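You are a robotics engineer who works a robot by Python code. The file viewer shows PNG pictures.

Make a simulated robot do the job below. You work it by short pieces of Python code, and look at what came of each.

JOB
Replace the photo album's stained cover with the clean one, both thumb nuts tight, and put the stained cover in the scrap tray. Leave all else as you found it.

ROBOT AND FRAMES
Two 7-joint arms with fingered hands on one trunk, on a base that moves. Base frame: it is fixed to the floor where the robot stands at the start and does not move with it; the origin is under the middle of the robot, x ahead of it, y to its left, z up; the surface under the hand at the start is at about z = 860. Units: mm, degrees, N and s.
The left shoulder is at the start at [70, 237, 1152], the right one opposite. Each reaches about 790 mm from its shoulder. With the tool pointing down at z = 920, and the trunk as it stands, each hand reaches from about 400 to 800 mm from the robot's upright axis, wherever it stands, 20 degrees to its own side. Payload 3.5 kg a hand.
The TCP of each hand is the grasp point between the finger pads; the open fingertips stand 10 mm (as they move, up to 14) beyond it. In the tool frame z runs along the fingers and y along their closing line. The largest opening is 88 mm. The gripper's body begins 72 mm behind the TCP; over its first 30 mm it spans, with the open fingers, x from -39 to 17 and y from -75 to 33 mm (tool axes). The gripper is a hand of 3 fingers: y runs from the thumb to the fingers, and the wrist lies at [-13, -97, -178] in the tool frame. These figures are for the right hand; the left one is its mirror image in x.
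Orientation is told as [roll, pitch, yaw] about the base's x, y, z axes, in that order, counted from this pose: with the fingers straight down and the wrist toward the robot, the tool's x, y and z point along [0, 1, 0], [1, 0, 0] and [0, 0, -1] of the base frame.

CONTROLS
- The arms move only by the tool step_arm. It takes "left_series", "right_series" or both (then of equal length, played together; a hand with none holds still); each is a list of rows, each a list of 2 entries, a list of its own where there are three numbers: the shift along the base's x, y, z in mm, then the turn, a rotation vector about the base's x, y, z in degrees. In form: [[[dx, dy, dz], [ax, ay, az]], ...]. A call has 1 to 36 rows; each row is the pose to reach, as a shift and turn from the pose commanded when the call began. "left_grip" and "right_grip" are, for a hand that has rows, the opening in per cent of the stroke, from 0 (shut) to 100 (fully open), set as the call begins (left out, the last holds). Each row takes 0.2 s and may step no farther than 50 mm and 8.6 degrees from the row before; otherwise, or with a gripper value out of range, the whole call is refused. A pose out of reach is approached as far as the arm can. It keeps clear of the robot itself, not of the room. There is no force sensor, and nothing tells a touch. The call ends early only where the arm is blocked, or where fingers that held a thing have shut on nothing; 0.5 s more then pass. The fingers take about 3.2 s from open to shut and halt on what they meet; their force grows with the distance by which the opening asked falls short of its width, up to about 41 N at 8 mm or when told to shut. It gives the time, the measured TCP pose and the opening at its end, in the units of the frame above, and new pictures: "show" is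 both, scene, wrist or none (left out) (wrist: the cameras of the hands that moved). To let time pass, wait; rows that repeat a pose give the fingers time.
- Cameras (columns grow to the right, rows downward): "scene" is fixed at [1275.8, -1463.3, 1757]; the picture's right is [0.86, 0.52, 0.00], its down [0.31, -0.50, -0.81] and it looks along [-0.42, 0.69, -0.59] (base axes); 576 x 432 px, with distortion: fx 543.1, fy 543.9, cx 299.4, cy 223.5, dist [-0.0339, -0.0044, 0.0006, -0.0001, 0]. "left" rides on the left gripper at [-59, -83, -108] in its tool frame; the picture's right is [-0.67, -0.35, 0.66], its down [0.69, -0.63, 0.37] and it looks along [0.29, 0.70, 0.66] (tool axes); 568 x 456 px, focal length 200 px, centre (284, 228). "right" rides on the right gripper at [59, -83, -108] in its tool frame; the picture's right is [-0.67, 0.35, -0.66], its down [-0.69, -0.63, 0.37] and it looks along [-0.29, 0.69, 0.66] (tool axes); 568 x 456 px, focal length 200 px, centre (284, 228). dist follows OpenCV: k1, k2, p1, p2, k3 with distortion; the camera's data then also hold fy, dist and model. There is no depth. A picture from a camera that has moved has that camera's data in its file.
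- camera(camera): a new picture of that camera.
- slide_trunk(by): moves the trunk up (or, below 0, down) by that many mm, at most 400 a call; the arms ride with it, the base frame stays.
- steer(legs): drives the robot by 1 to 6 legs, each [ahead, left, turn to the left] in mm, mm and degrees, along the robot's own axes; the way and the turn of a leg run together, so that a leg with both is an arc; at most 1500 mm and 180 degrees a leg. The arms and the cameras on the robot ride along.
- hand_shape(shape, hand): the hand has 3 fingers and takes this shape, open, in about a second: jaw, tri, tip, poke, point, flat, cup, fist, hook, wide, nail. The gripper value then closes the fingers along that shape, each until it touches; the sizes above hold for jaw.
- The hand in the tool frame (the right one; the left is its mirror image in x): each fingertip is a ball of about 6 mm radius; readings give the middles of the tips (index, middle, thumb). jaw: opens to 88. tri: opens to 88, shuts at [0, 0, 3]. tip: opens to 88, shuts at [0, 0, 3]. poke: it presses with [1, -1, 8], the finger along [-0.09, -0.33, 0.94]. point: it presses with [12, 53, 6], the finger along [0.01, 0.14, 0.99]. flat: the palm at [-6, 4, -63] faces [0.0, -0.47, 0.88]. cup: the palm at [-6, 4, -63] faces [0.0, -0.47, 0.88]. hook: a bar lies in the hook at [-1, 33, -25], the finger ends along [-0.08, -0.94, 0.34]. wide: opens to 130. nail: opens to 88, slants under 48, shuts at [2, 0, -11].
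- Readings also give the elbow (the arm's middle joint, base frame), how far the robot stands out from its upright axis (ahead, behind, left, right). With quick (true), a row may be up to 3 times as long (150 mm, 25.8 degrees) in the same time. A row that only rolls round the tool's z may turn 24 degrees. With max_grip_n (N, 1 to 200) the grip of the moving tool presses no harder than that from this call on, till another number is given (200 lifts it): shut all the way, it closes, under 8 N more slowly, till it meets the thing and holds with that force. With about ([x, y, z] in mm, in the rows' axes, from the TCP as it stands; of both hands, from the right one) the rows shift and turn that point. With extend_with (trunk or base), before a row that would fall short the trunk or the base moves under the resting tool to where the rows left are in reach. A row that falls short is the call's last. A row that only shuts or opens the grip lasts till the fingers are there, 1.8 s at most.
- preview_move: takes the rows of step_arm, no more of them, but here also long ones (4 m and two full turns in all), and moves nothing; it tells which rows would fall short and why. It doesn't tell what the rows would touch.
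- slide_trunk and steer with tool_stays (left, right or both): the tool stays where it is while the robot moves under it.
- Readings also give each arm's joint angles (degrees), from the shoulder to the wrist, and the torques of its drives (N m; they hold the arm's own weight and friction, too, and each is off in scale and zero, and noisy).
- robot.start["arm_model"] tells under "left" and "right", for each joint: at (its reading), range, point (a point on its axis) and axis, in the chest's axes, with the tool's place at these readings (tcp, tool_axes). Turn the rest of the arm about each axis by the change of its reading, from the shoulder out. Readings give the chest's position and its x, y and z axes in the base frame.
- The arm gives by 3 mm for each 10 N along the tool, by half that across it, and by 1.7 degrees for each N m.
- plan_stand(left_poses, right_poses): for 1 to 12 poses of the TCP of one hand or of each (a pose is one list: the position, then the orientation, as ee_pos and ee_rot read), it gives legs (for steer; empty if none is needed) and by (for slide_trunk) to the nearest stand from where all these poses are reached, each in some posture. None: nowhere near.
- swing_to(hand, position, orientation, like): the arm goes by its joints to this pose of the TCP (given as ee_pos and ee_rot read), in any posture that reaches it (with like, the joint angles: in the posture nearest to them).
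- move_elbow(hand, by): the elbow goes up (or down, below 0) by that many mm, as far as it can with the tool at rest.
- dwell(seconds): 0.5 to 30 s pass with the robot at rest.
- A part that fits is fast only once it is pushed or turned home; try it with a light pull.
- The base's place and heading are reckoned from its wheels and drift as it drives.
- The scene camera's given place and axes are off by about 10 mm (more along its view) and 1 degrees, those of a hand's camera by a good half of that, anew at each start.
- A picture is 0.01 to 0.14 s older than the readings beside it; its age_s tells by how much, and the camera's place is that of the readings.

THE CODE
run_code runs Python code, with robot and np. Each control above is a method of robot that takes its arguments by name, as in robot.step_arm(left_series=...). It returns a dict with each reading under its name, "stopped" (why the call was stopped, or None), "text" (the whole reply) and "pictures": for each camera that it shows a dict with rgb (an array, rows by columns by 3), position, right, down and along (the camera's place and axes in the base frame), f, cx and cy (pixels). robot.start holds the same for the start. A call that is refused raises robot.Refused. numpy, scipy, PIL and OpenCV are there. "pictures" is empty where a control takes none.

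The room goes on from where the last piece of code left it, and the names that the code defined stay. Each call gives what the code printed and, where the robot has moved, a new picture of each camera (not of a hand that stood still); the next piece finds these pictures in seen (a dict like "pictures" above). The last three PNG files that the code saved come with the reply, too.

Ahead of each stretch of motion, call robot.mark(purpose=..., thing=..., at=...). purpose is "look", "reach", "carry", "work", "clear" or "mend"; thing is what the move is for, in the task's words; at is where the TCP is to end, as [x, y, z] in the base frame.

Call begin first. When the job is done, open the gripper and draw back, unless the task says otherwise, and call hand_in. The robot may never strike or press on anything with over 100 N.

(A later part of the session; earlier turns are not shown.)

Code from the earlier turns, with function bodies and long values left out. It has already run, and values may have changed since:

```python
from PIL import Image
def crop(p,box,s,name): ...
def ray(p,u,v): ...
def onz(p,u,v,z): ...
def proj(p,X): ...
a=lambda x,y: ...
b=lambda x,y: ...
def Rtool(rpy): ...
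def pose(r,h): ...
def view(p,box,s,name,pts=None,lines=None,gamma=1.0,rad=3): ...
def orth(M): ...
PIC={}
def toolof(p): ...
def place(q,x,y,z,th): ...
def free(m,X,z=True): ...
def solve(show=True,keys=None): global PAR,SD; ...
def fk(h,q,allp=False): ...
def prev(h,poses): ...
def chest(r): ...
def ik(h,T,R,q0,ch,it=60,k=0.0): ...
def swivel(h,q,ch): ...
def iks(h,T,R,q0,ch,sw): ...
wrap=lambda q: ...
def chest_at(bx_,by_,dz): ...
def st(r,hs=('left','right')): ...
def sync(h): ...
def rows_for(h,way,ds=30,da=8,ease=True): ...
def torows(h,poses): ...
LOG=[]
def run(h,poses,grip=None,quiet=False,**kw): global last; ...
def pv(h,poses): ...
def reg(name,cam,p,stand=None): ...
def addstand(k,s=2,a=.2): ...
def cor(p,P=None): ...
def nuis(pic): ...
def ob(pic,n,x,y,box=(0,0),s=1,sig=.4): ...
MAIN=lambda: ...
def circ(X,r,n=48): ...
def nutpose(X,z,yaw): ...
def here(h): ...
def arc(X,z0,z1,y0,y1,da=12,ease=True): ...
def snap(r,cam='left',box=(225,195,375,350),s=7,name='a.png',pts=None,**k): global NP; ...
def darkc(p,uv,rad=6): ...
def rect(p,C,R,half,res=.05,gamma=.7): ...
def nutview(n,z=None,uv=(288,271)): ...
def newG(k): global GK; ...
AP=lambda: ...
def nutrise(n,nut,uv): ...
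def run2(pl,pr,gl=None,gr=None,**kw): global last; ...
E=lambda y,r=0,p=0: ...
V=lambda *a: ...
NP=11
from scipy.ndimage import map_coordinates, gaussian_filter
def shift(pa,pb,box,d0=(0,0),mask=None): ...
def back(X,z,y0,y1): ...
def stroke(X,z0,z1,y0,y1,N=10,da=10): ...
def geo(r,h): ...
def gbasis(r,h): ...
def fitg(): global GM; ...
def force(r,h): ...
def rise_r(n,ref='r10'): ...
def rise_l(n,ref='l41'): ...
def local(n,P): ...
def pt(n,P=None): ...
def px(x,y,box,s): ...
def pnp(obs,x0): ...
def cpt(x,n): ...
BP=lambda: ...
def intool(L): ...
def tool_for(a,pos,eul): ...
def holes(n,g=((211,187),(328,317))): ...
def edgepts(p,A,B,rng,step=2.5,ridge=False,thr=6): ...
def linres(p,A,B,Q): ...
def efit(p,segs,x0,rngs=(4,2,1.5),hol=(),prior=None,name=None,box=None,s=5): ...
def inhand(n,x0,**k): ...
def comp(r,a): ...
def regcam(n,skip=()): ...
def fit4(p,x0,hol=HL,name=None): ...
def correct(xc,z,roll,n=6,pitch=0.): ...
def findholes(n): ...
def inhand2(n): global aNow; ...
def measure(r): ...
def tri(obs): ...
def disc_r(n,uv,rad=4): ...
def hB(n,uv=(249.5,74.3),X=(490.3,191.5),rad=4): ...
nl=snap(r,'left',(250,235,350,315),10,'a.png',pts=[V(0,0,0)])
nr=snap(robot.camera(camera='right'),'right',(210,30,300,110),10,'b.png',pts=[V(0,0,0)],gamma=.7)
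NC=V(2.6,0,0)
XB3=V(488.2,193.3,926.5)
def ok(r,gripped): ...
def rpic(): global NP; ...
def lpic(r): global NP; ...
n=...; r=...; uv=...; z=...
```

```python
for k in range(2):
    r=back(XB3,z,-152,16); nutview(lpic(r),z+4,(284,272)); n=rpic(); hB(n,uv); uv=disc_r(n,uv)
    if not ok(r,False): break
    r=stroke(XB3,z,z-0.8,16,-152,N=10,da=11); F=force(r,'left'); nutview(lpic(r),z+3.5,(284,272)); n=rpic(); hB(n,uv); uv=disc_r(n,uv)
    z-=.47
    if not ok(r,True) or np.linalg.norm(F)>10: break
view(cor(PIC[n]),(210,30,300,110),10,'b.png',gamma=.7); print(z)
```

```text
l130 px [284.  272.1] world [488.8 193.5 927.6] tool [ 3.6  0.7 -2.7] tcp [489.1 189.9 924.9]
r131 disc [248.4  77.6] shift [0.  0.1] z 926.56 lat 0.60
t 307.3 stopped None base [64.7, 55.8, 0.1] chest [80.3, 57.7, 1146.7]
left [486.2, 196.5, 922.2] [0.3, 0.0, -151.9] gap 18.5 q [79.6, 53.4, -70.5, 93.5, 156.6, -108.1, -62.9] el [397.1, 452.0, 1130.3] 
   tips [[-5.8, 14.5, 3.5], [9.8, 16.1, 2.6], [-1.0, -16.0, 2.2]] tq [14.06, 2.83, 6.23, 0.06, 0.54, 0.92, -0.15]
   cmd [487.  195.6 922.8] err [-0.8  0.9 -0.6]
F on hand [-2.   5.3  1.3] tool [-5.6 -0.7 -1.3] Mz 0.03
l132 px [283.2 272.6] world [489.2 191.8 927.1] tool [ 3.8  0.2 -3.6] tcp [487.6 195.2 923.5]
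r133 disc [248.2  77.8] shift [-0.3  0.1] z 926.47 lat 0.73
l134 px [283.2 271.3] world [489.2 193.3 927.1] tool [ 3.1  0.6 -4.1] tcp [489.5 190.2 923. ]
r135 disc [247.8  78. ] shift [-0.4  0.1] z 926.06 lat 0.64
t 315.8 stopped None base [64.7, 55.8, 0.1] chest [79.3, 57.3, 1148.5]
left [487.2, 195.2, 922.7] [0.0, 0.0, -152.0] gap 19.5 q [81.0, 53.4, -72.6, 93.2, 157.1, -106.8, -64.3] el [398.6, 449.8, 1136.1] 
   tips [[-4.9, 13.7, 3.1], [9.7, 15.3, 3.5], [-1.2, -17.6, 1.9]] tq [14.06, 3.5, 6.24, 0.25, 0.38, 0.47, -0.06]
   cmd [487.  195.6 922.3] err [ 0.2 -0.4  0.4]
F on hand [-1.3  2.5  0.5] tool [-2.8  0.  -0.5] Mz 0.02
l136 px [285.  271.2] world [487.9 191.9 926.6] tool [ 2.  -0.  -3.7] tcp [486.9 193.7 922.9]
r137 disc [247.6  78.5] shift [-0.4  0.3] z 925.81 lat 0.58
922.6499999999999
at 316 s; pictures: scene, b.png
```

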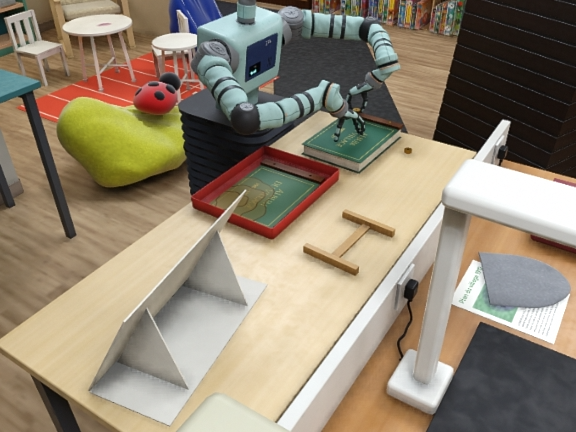

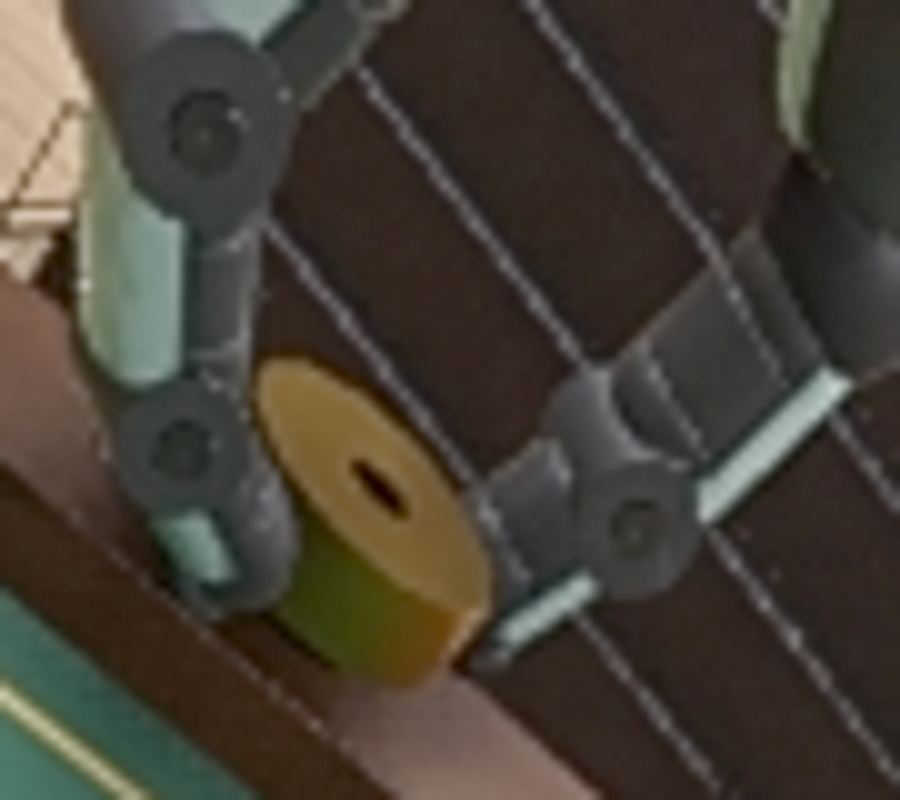

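```python
def mz(r,h='left'):
    t,R,P,A=geo(r,h); tau=np.array(r[h+'_joint torques'])-gbasis(r,h)@GM
    J=np.cross(A,t-P); w=1/V(.5,.5,.4,.3,.08,.08,.05)
    J4=np.c_[J,A[:,2]]; x=-np.linalg.lstsq(J4*w[:,None],tau*w,rcond=None)[0]; return x
print('free',np.array([mz(L[2])[3] for L in LOG[80:] if L[0]=='left']).round(2).tolist())
z=923.0
r=back(XB3,z,-152,16); nutview(lpic(r),926.6,(284,272)); n=rpic(); hB(n,uv); uv=disc_r(n,uv)
assert ok(r,False)
r=stroke(XB3,z,z-.4,16,-70,N=16,da=10); F=force(r,'left'); print('mz',mz(r)[3].round(2)); nl=lpic(r); nutview(nl,926.4,(284,272)); n=rpic()
view(cor(PIC[n]),(210,30,300,110),10,'b.png',gamma=.7); view(cor(PIC[nl]),(250,235,350,315),10,'a.png')
```

```text
free [0.03, 0.06, 0.03, 0.04, 0.03, 0.07, 0.07, 0.03, 0.02, -0.02, -0.02, 0.05, -0.02, 0.0, 0.08, 0.02]
l138 px [283.4 271.5] world [489.1 191.3 926.6] tool [ 2.6 -0.1 -4.9] tcp [490.  188.8 921.8]
r139 disc [247.9  78.9] shift [-0.   0.4] z 925.52 lat 0.73
t 325.1 stopped None base [64.7, 55.8, 0.1] chest [78.6, 57.3, 1146.9]
left [484.4, 190.4, 921.0] [-0.2, -0.4, -70.1] gap 17.3 q [77.0, 74.7, -76.1, 123.7, 101.5, -46.5, 6.3] el [321.6, 530.9, 1168.2] 
   tips [[-5.1, 12.5, 2.8], [9.7, 15.6, 3.1], [0.1, -15.8, 2.4]] tq [10.8, 5.03, 6.29, -2.05, -0.52, 0.18, -0.15]
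   cmd [485.8 192.4 922.6] err [-1.4 -2.  -1.6]
F on hand [-4.6 -1.2  0.3] tool [-4.8 -0.4 -0.3] Mz 0.07
mz 0.05
l140 px [282.7 272.6] world [487.4 193.6 926.4] tool [ 3.4 -0.4 -4.8] tcp [484.3 191.9 921.6]
at 325 s; pictures: scene, right, left, b.png, a.png
```

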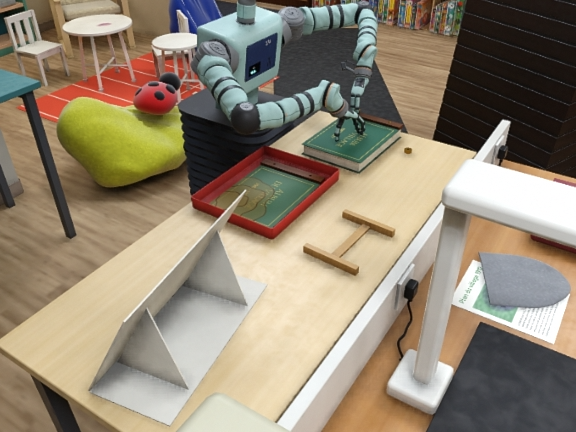

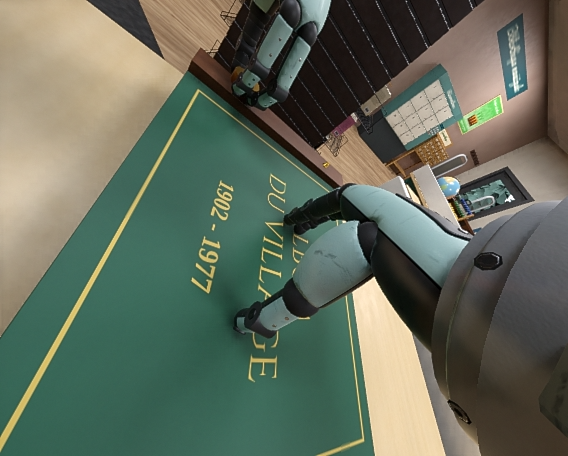

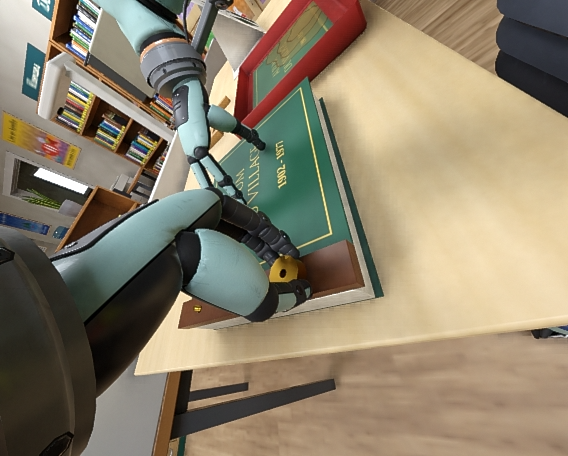

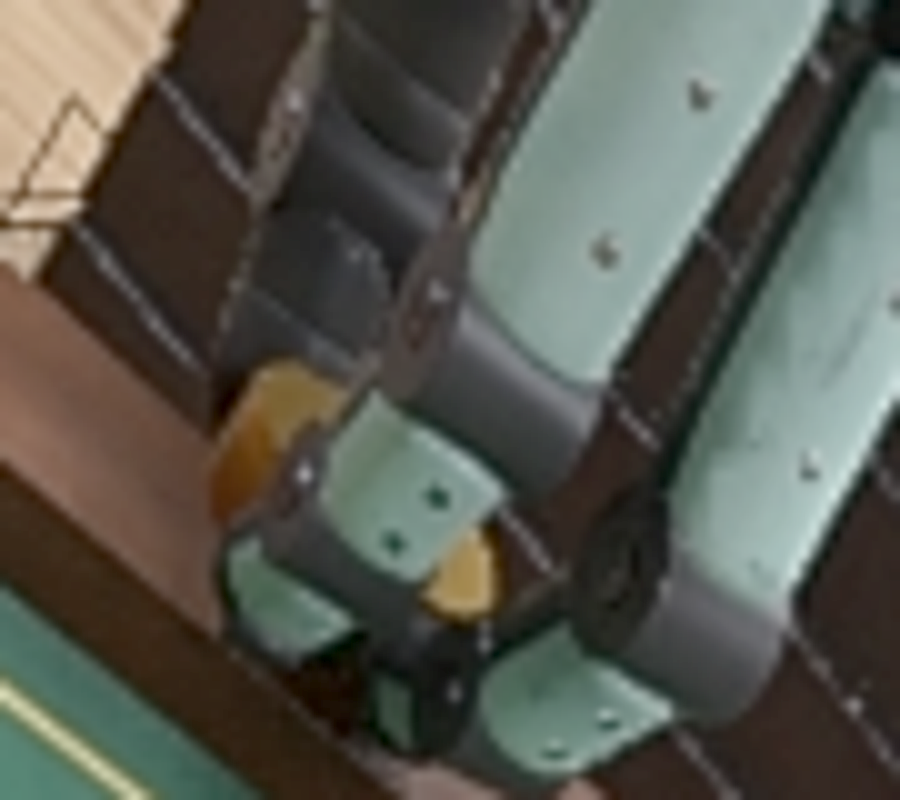

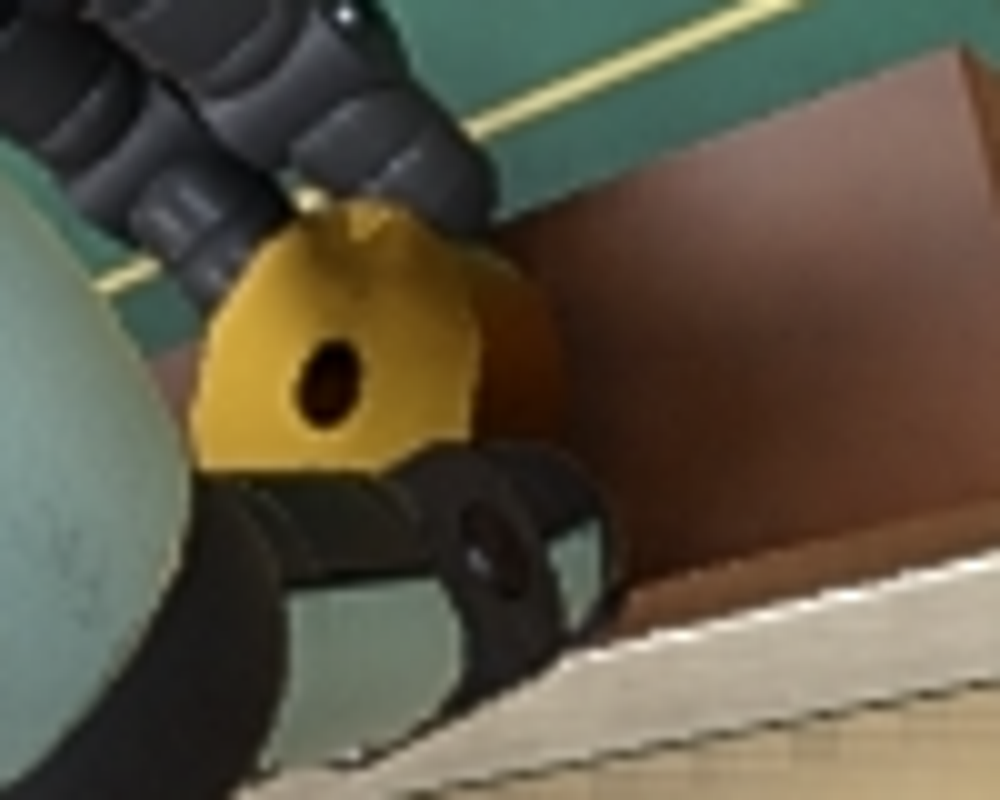

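```python
def arcn(X,z0,z1,y0,y1,n0,n1,da=10):
    global NC
    n=int(np.ceil(abs(y1-y0)/da)); w=np.r_[.5,np.ones(n-1),.5]; out=[]
    for s in np.cumsum(w)/w.sum():
        NC=V(n0+(n1-n0)*min(1,2*s),0,0); out.append(nutpose(X,z0+(z1-z0)*s,y0+(y1-y0)*s))
    return out
r=run('left',arcn(XB3,922.9,922.7,-70,-152,2.6,1.6),show='wrist')
F=force(r,'left'); print('mz',mz(r)[3].round(2)); nl=lpic(r); nutview(nl,926.4,(284,272)); n=rpic(); hB(n,uv)
view(cor(PIC[n]),(210,30,300,110),10,'b.png',gamma=.7); view(cor(PIC[nl]),(250,235,350,315),10,'a.png')
```

```text
t 329.6 stopped None base [64.7, 55.8, 0.1] chest [80.3, 58.5, 1148.1]
left [485.8, 197.7, 922.6] [0.0, -0.2, -151.9] gap 18.8 q [81.1, 53.4, -73.1, 93.0, 157.2, -106.7, -64.6] el [396.5, 452.2, 1136.9] 
   tips [[-5.1, 12.5, 2.8], [9.7, 15.6, 3.1], [0.1, -15.8, 2.4]] tq [15.52, 1.21, 7.72, -0.08, 0.71, 1.52, -0.22]
   cmd [487.4 194.7 922.7] err [-1.6  3.  -0.1]
F on hand [-4.2  8.9  0.1] tool [-9.8 -0.5 -0.1] Mz -0.03
mz -0.02
l142 px [282.3 272.7] world [489.8 193.  926.4] tool [ 3.8 -0.3 -4.9] tcp [487.7 196.2 921.5]
r143 disc [246.6  79.1] shift [-1.3  0.7] z 925.57 lat 0.64
at 330 s; pictures: scene, left, b.png, a.png
```

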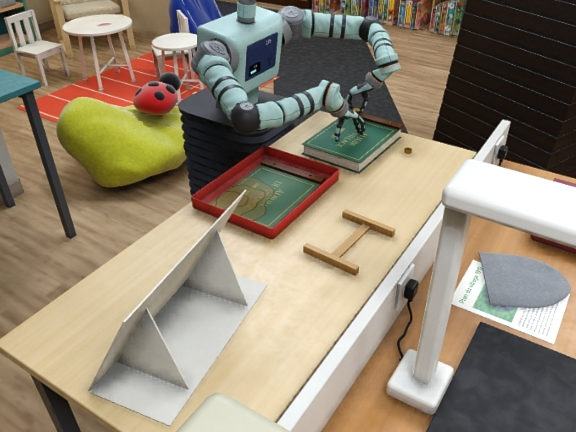

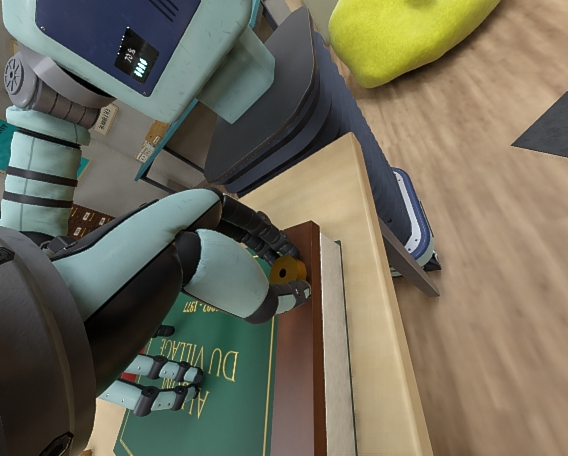

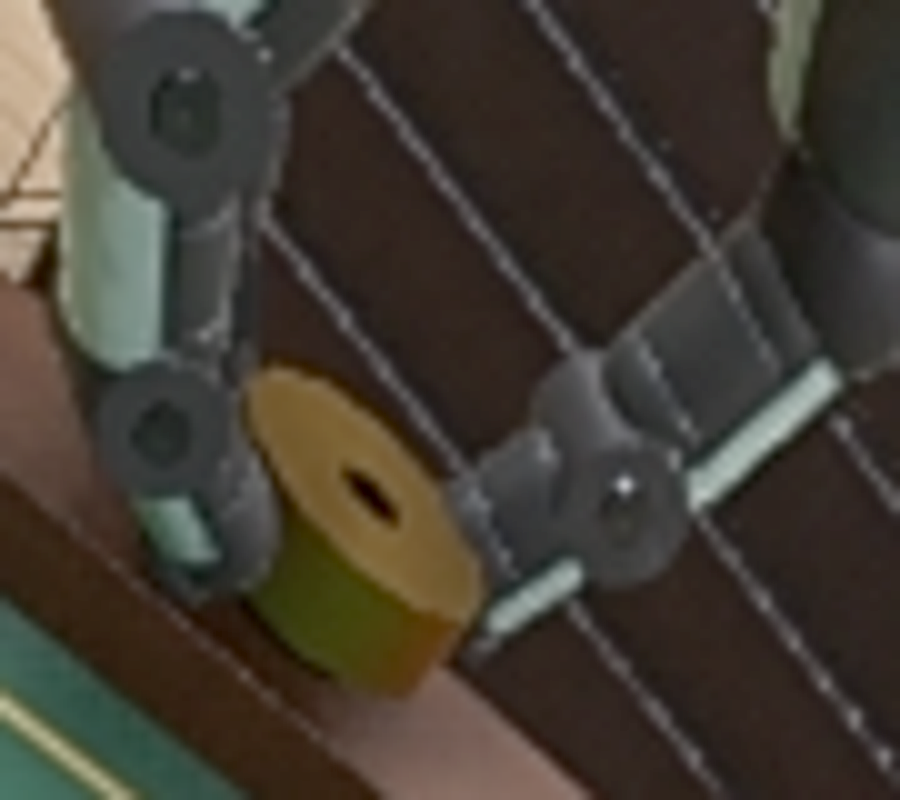

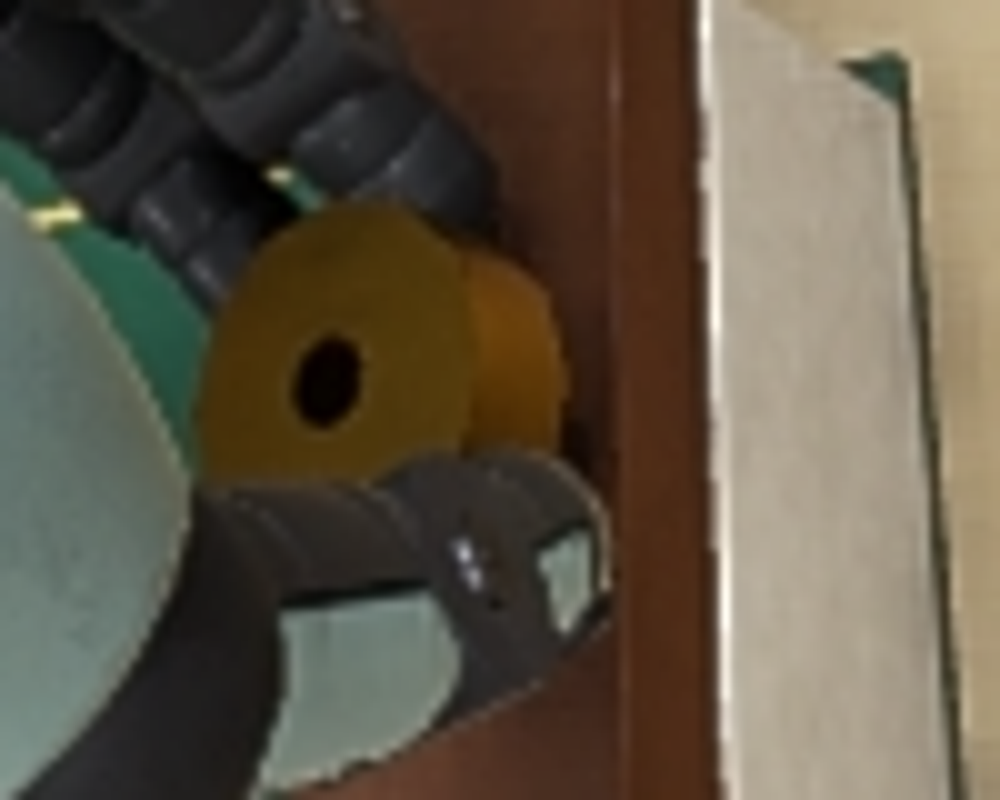

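```python
NC=V(2.2,0,0); XB3=V(488.0,193.6,926.5); z=923.4
r=run('left',[nutpose(XB3+V(-.5,1.2,0),z,-152)]+arc(XB3,z,z,-152,16,da=19),grip=42,show='wrist')
n0=lpic(r); i0=nutview(n0,926.2,(284,272)); n=rpic(); hB(n,uv); uv=disc_r(n,uv)
assert ok(r,False)
r=stroke(XB3,z,z-.2,16,-54,N=20,da=10); F=force(r,'left'); print('mz',mz(r)[3].round(2)); nl=lpic(r); i1=nutview(nl,926.1,(284,272)); n=rpic()
def side(names,name='a.png',box=(268,248,316,298),s=14):
    ims=[view(cor(PIC[k]),box,s,None,gamma=.8) for k in names]; W=Image.new('RGB',(sum(i.width for i in ims),ims[0].height))
    for j,i in enumerate(ims): W.paste(i,(j*i.width,0))
    W.save(name)
side([n0,nl])
```

```text
t 332.7 stopped None base [64.7, 55.8, 0.1] chest [79.1, 57.8, 1147.6]
left [489.0, 190.2, 923.6] [-0.5, -0.3, 16.2] gap 37.7 q [88.3, 57.0, -85.0, 134.5, 85.3, -113.6, 153.4] el [391.5, 455.9, 1167.5] 
   tips [[-4.6, 24.8, 2.5], [9.8, 25.3, 2.9], [0.5, -25.3, 2.5]] tq [10.98, 3.03, 4.97, -0.03, -0.31, -0.22, 0.0]
   cmd [488.6 191.5 923.4] err [ 0.4 -1.3  0.2]
l144 px [285.4 270.9] world [489.6 192.4 926.2] tool [ 2.2  0.8 -2.5] tcp [489.5 190.  923.7]
r145 disc [247.6  79.7] shift [-0.1  0.4] z 924.77 lat 0.84
t 336.7 stopped None base [64.7, 55.8, 0.1] chest [78.8, 57.7, 1148.8]
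left [486.5, 191.8, 922.9] [0.1, -0.2, -54.0] gap 20.4 q [78.6, 75.3, -78.6, 129.3, 80.7, -48.4, 39.5] el [324.5, 530.6, 1172.7] 
   tips [[-5.3, 15.2, 3.6], [8.4, 15.7, 3.4], [-1.1, -16.5, 2.3]] tq [10.26, 3.64, 5.82, 0.46, -0.01, 0.38, 0.02]
   cmd [486.2 192.3 923.2] err [ 0.3 -0.5 -0.3]
F on hand [ 0.   0.3 -1. ] tool [ 0.2 -0.2  1. ] Mz 0.05
mz 0.05
l146 px [286.1 270.9] world [488.7 192.5 926.1] tool [ 1.2 -0.2 -3.4] tcp [487.8 191.6 922.7]
at 337 s; pictures: scene, left, a.png
```

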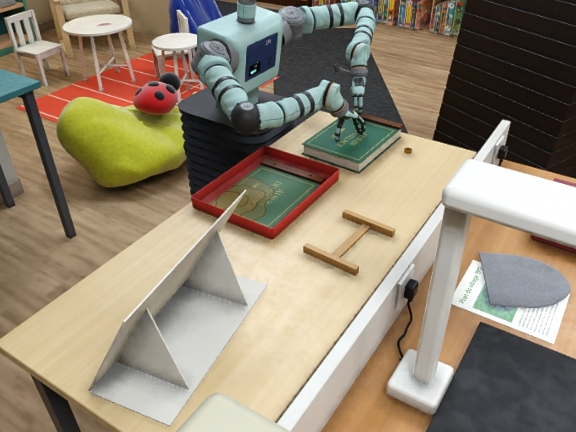

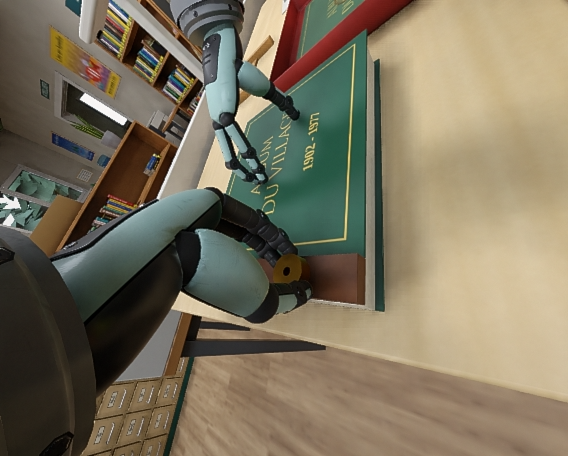

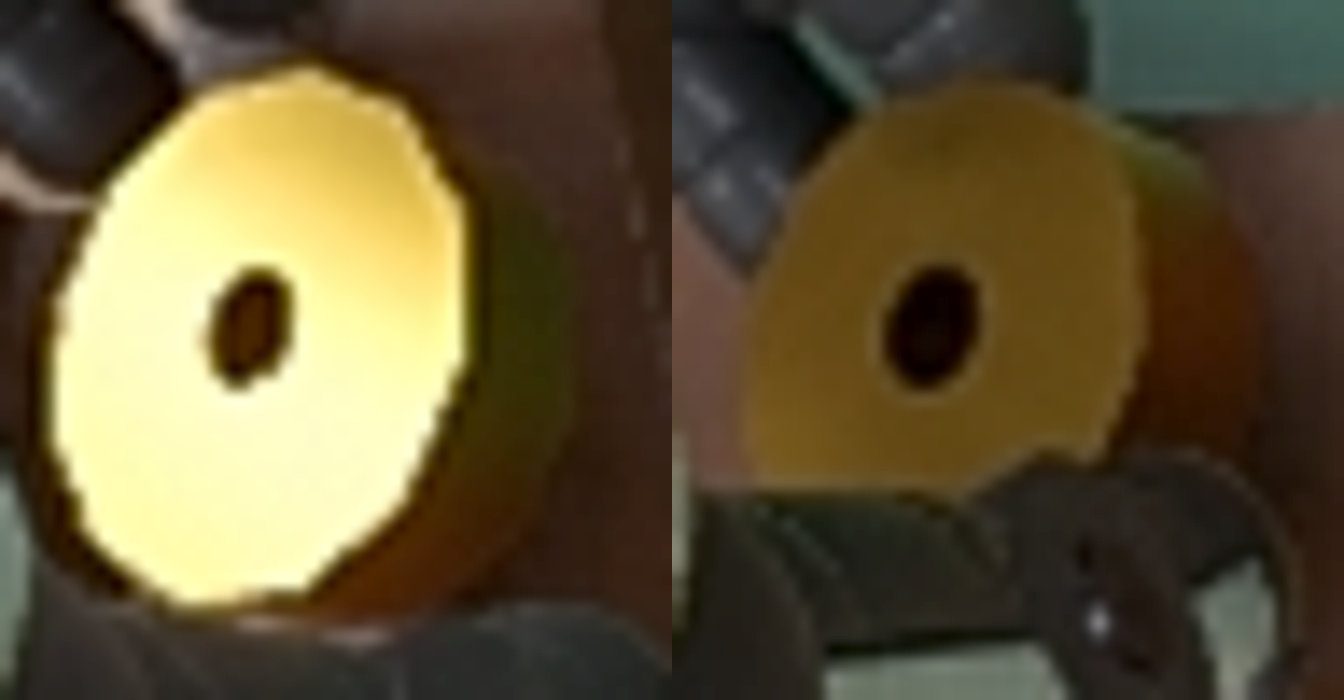

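```python
r=run('left',arc(XB3,923.2,923.1,-54,-102,da=8),show='wrist')
F=force(r,'left'); print('mz',mz(r)[3].round(2)); nl2=lpic(r); nutview(nl2,926.0,(285,271)); side([nl,nl2])
```

```text
t 340.5 stopped None base [64.7, 55.8, 0.1] chest [79.3, 57.5, 1148.8]
left [486.0, 192.7, 922.1] [-0.3, -0.4, -101.9] gap 20.3 q [76.5, 68.3, -72.7, 110.5, 134.4, -64.8, -37.3] el [345.6, 513.6, 1153.2] 
   tips [[-5.3, 13.9, 2.4], [9.2, 14.4, 3.7], [-0.5, -17.2, 1.7]] tq [12.27, 3.51, 6.72, 0.79, 0.82, 0.52, 0.1]
   cmd [485.8 194.1 923.1] err [ 0.2 -1.4 -1. ]
F on hand [ 1.2  1.6 -2.4] tool [ 0.9 -1.9  2.4] Mz 0.01
mz 0.02
l148 px [286. 272.] world [488.8 193.  926. ] tool [ 1.6 -1.  -3.4] tcp [487.  192.4 922.6]
at 341 s; pictures: scene, left, a.png
```

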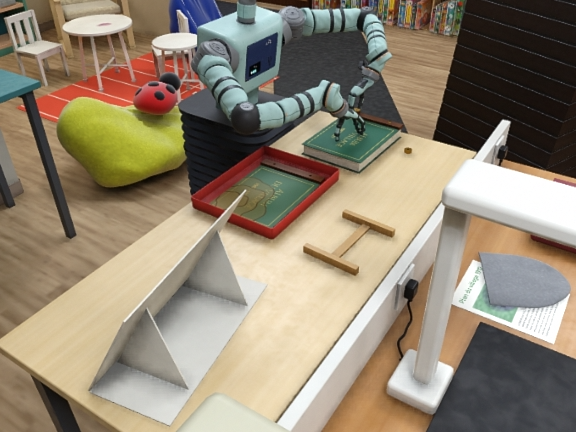

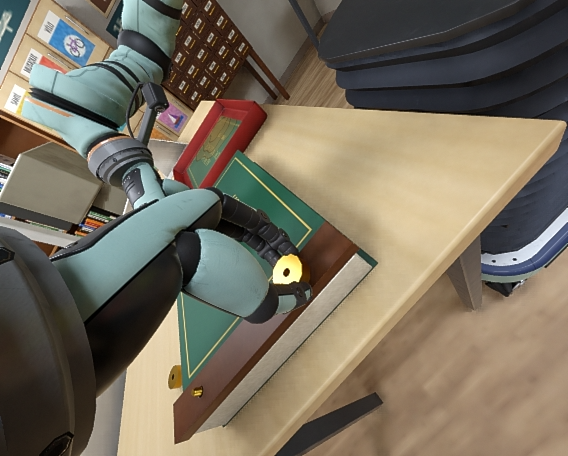

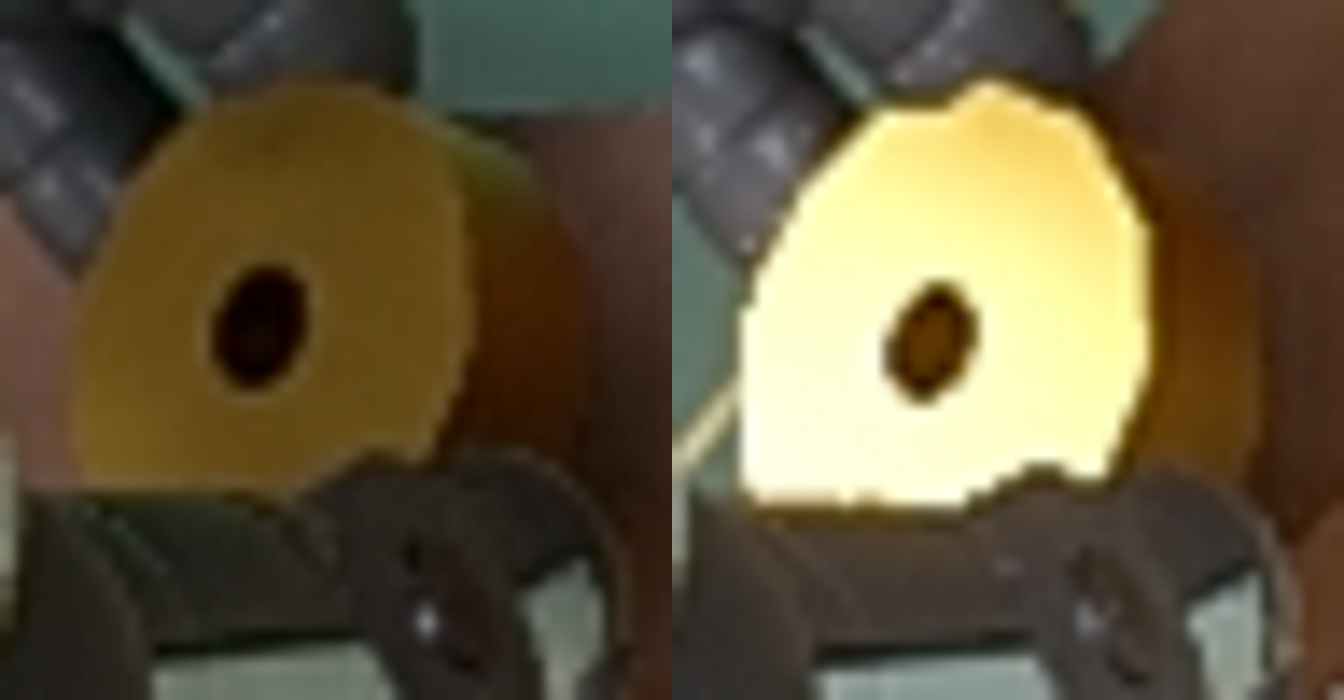

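```python
r=run('left',arc(XB3,923.0,922.6,-102,-152,da=8),show='wrist')
F=force(r,'left'); print('mz',mz(r)[3].round(2)); nl3=lpic(r); nutview(nl3,926.0,(285,271)); side([nl2,nl3]); n=rpic(); hB(n,uv)
view(cor(PIC[n]),(210,30,300,110),10,'b.png',gamma=.7)
```

```text
t 344.6 stopped None base [64.7, 55.8, 0.1] chest [79.6, 58.3, 1148.5]
left [485.5, 194.4, 924.1] [0.2, -0.4, -151.9] gap 19.5 q [82.1, 53.6, -74.4, 93.1, 157.7, -105.4, -65.7] el [397.6, 449.7, 1141.3] 
   tips [[-5.3, 14.2, 3.3], [8.1, 14.5, 3.4], [-2.2, -17.0, 2.7]] tq [14.27, 2.84, 6.41, 0.94, 1.04, 0.53, 0.0]
   cmd [487.  195.5 922.6] err [-1.5 -1.1  1.5]
F on hand [ 1.7  2.6 -1.5] tool [-1.6 -2.7  1.5] Mz 0.04
mz 0.05
l149 px [287. 272.] world [489.6 193.1 926. ] tool [ 0.7 -1.9 -3.9] tcp [487.7 192.8 922.1]
r150 disc [247.2  79.1] shift [-0.3  0.3] z 925.08 lat 0.51
at 345 s; pictures: scene, left, a.png, b.png
```

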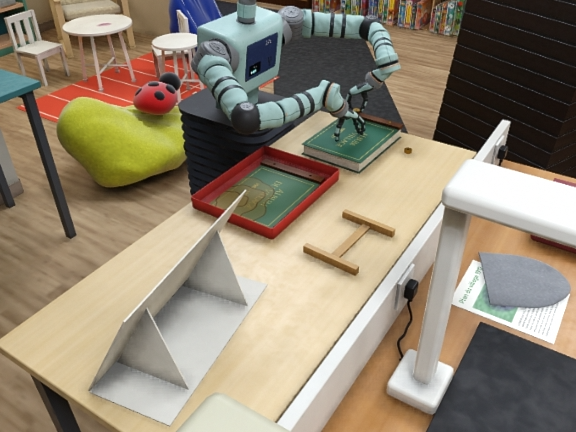

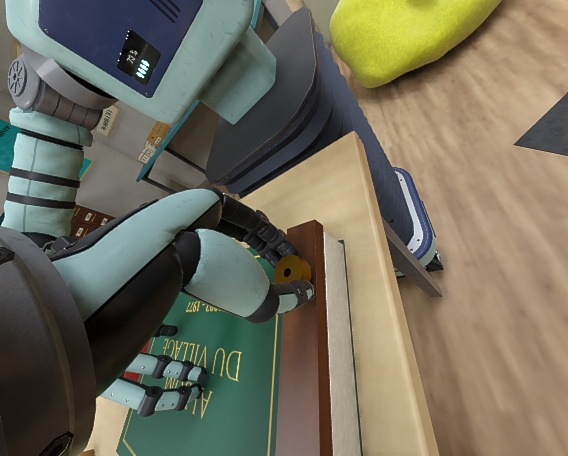

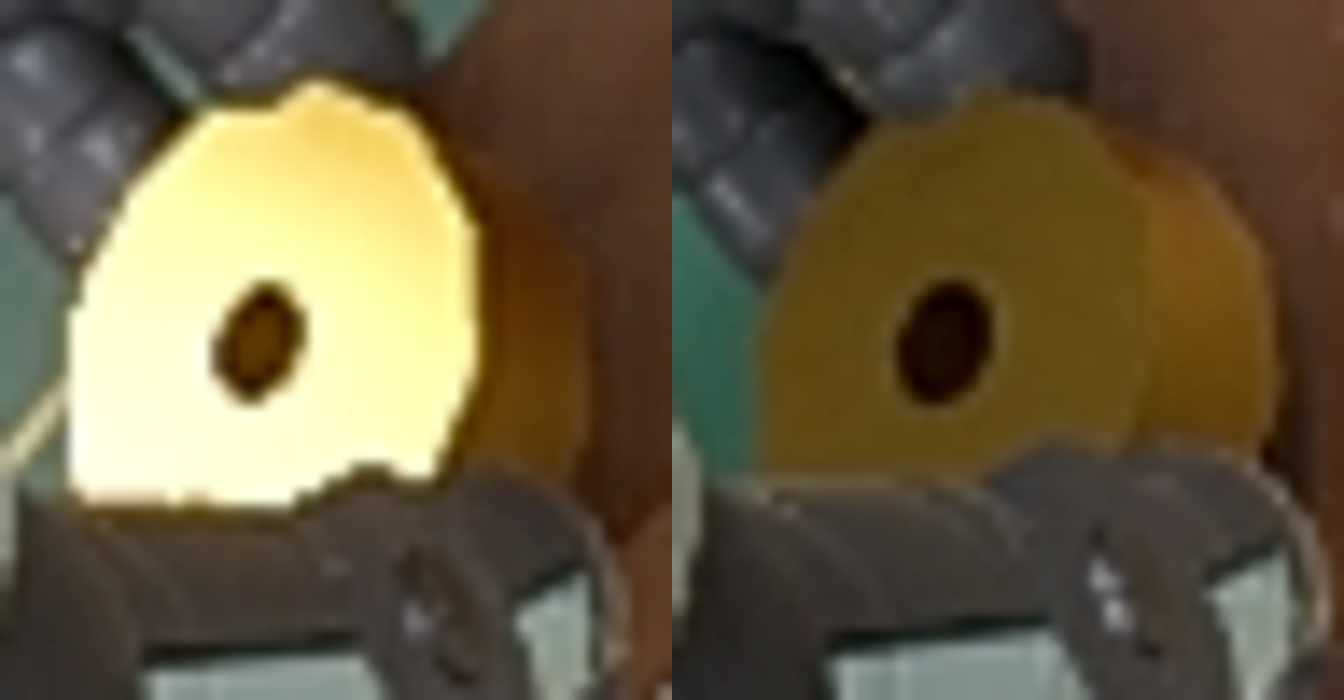

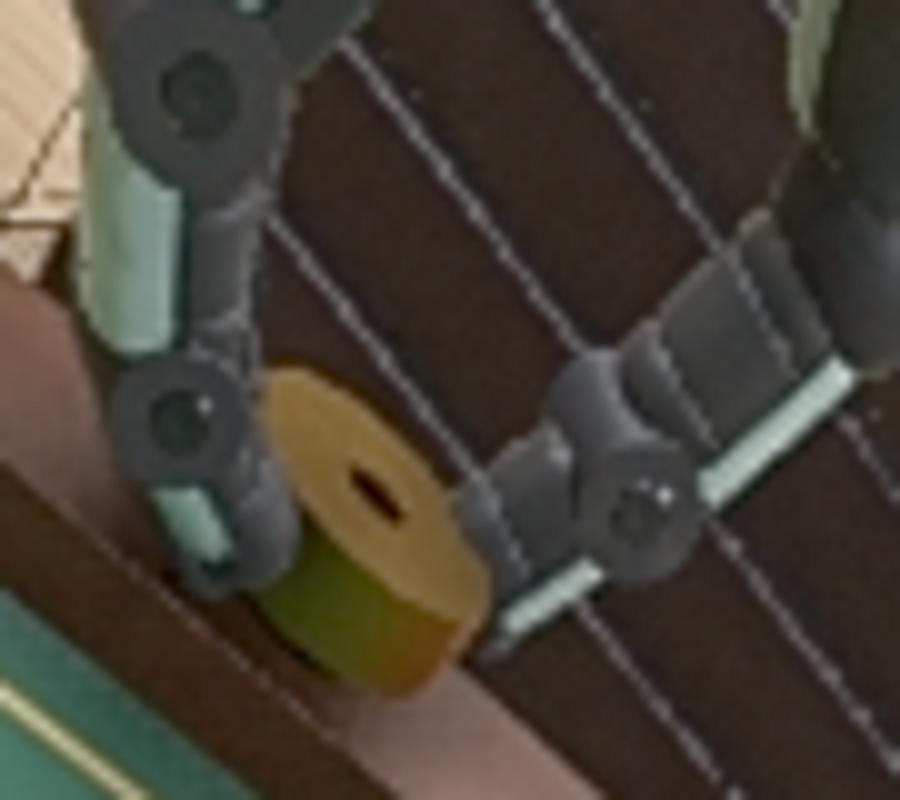

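```python
XB3=V(488.3,193.7,926.5); z=923.0
r=back(XB3,z,-152,16); st(r,('left',))
n0=lpic(r); nutview(n0,925.8,(284,272)); n=rpic(); hB(n,uv); uv=disc_r(n,uv)
def phase(n,ztool=-3.5,uv0=(284,272),plot=False,sector=None):
    p=cor(PIC[n]); t,R=toolof(PIC[n]); c_=darkc(p,uv0); X=onz(p,*c_,t[2]-ztool)
    g=p['rgb'].astype(float)[...,:2].mean(2); th=np.radians(np.arange(0,360,1.5)); rs=np.arange(10.5,15.5,.05); E_=[]
    for a in th:
        P=X+np.outer(rs,[np.cos(a),np.sin(a),0]); q=proj(p,P); v=map_coordinates(g,[q[:,1],q[:,0]],order=3)
        d=np.abs(np.gradient(v)); w=np.clip(d-.5*d.max(),0,None); E_.append((w*rs).sum()/w.sum())
    E_=np.array(E_); B=np.c_[np.ones_like(th),*[f(k*th) for k in (1,2,3,12) for f in (np.cos,np.sin)]]
    w=np.ones_like(th)
    for it in range(8):
        c=np.linalg.lstsq(B*w[:,None],E_*w,rcond=None)[0]; w=1/np.sqrt(1+((E_-B@c)/.15)**2)
    ph=np.degrees(np.arctan2(c[-1],c[-2]))/12%30; return round(ph,1),round(np.hypot(c[-1],c[-2]),3),round(c[0],2)
prev=None
for k in ['l114','l118','l122','l126','l130','l134','l138','l144',n0]:
    a=phase(k); print(k,a, None if prev is None else round(150+(prev-a[0])%30,1)); prev=a[0]
for k,y in [('l144',16),('l146',-54),('l148',-102),('l149',-152)]:
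    a=phase(k); print(k,a,'rel tool',round((a[0]-y)%30,1))
side(['l144',n0])
```

```text
t 351.0 stopped None base [64.7, 55.8, 0.1] chest [79.9, 56.3, 1147.0]
left [489.4, 190.5, 924.5] [0.1, -0.4, 16.0] gap 37.4 q [90.8, 56.9, -87.6, 134.4, 85.2, -112.0, 153.8] el [395.2, 453.2, 1176.8] 
   tips [[-5.2, 24.5, 2.6], [10.4, 23.9, 2.2], [-0.6, -25.1, 3.0]] tq [10.74, 3.61, 5.16, 0.25, -0.33, -0.17, -0.05]
l151 px [286.4 271.2] world [488.7 191.9 925.8] tool [ 1.3 -0.3 -3. ] tcp [489.3 190.8 922.9]
r152 disc [247.3  80.4] shift [0.  0.8] z 924.32 lat 0.73
l114 (np.float64(4.9), np.float64(0.187), np.float64(13.69)) None
l118 (np.float64(18.6), np.float64(0.193), np.float64(13.6)) 166.3
l122 (np.float64(4.3), np.float64(0.161), np.float64(13.57)) 164.3
l126 (np.float64(20.8), np.float64(0.175), np.float64(13.53)) 163.5
l130 (np.float64(7.5), np.float64(0.209), np.float64(13.45)) 163.3
l134 (np.float64(27.1), np.float64(0.14), np.float64(13.55)) 160.4
l138 (np.float64(14.4), np.float64(0.149), np.float64(13.5)) 162.7
l144 (np.float64(2.0), np.float64(0.182), np.float64(13.37)) 162.4
l151 (np.float64(17.1), np.float64(0.155), np.float64(13.22)) 164.9
l144 (np.float64(2.0), np.float64(0.182), np.float64(13.37)) rel tool 16.0
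l146 (np.float64(24.0), np.float64(0.17), np.float64(13.59)) rel tool 18.0
l148 (np.float64(4.4), np.float64(0.193), np.float64(13.63)) rel tool 16.4
l149 (np.float64(18.1), np.float64(0.261), np.float64(13.54)) rel tool 20.1
at 351 s; pictures: scene, right, left, a.png
```

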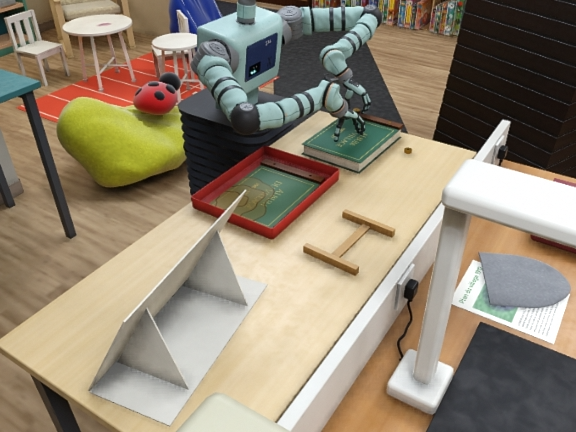

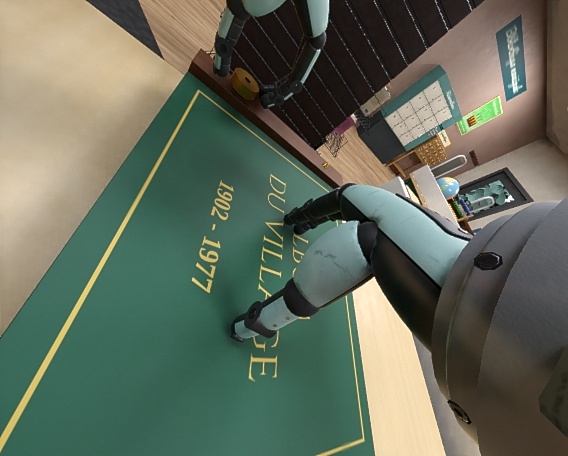

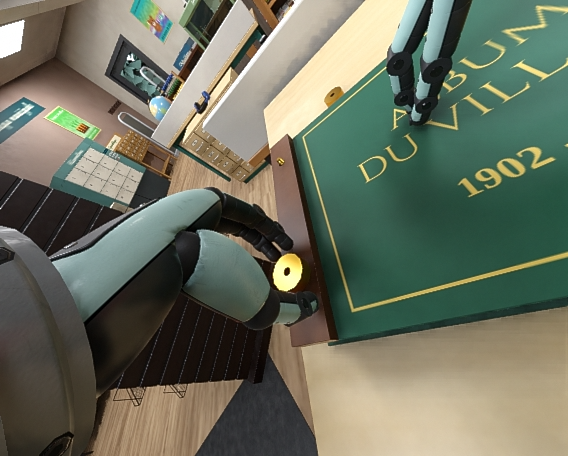

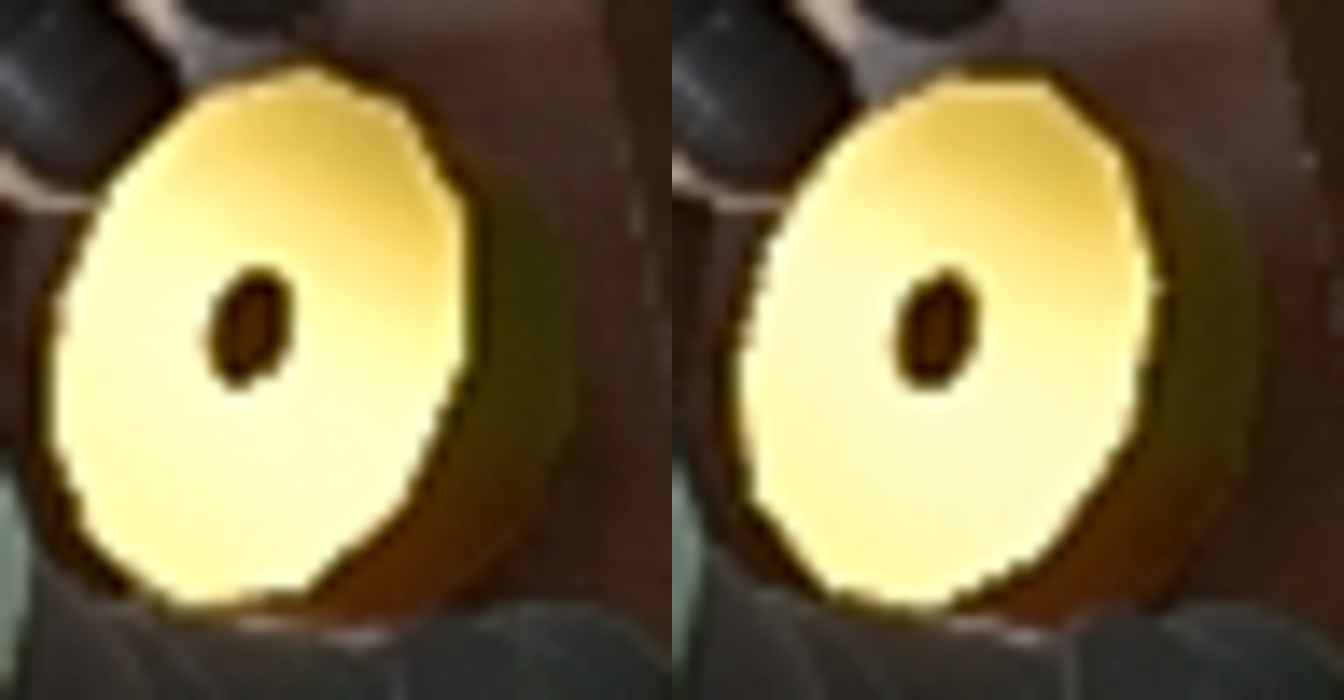

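```python
NC=V(2.0,0,0)
r=stroke(XB3,z,z-.1,16,-9,N=20,da=6); F=force(r,'left'); print('mz',mz(r)[3].round(2)); nl=lpic(r); nutview(nl,925.8,(285,271)); print(phase(n0),phase(nl)); side([n0,nl])
```

```text
t 354.2 stopped None base [64.7, 55.8, 0.1] chest [79.7, 56.0, 1147.0]
left [487.7, 190.2, 924.3] [0.1, 0.0, -8.9] gap 18.9 q [83.2, 65.7, -81.6, 137.0, 70.0, -89.6, 116.3] el [363.1, 494.6, 1166.5] 
   tips [[-4.6, 15.1, 2.9], [10.5, 16.0, 3.1], [-2.1, -14.2, 2.0]] tq [10.18, 5.56, 5.04, -1.25, -0.69, -1.02, -0.07]
   cmd [488.  191.7 922.9] err [-0.3 -1.5  1.4]
F on hand [-2.7 -4.3 -0.3] tool [-4.6 -2.   0.3] Mz -0.0
mz -0.02
l153 px [285.7 271.7] world [488.6 191.9 925.8] tool [ 2.6  0.5 -2. ] tcp [487.7 189.4 923.8]
(np.float64(17.1), np.float64(0.155), np.float64(13.22)) (np.float64(4.3), np.float64(0.115), np.float64(13.25))
at 354 s; pictures: scene, left, a.png
```

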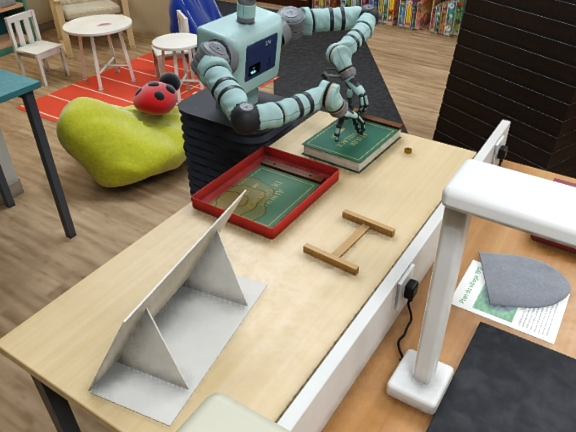

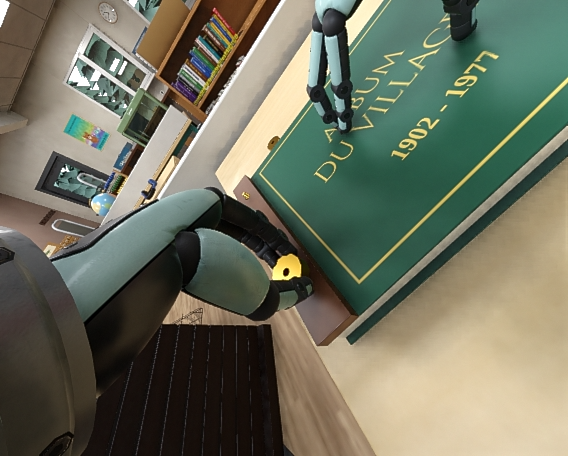

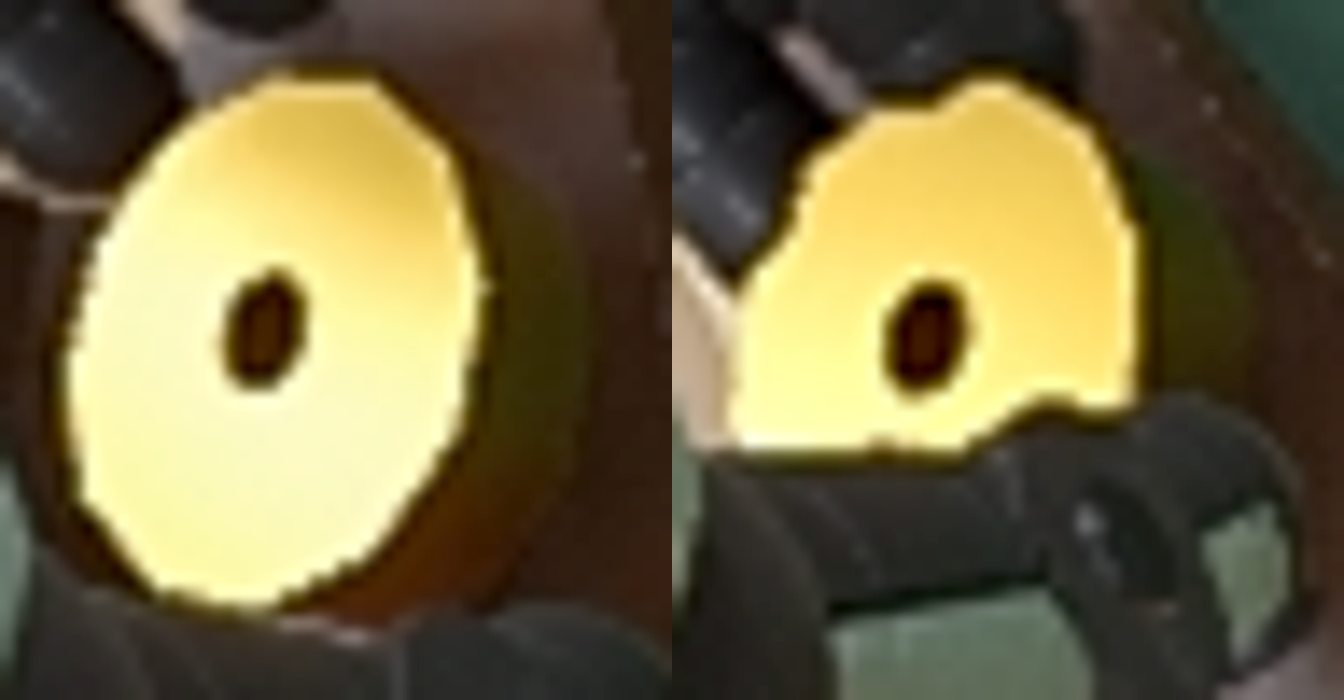

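```python
r=run('left',arcn(XB3,922.8,922.4,-9,-29,2.0,1.6,da=5),show='wrist')
F=force(r,'left'); print('mz',mz(r)[3].round(2)); nl2=lpic(r); nutview(nl2,925.8,(285,271)); print(phase(nl),phase(nl2)); side([nl,nl2])
```

```text
t 357.7 stopped None base [64.7, 55.8, 0.1] chest [79.5, 56.5, 1147.0]
left [485.7, 189.6, 923.4] [-0.4, -0.3, -28.9] gap 18.6 q [79.6, 71.9, -79.1, 135.5, 66.4, -67.9, 85.1] el [337.4, 519.4, 1165.6] 
   tips [[-4.7, 14.3, 3.2], [10.5, 16.0, 3.1], [-1.7, -14.6, 1.6]] tq [9.75, 6.63, 5.28, -1.68, -0.94, -0.99, -0.25]
   cmd [487.5 192.3 922.4] err [-1.8 -2.7  1. ]
F on hand [-3.7 -5.1 -0.9] tool [-6.3 -0.8  0.9] Mz 0.15
mz 0.15
l154 px [285.3 272.1] world [488.4 191.3 925.8] tool [ 3.2  0.7 -1.6] tcp [486.2 188.8 924.2]
(np.float64(4.3), np.float64(0.115), np.float64(13.25)) (np.float64(10.1), np.float64(0.176), np.float64(12.89))
at 358 s; pictures: scene, left, a.png
```

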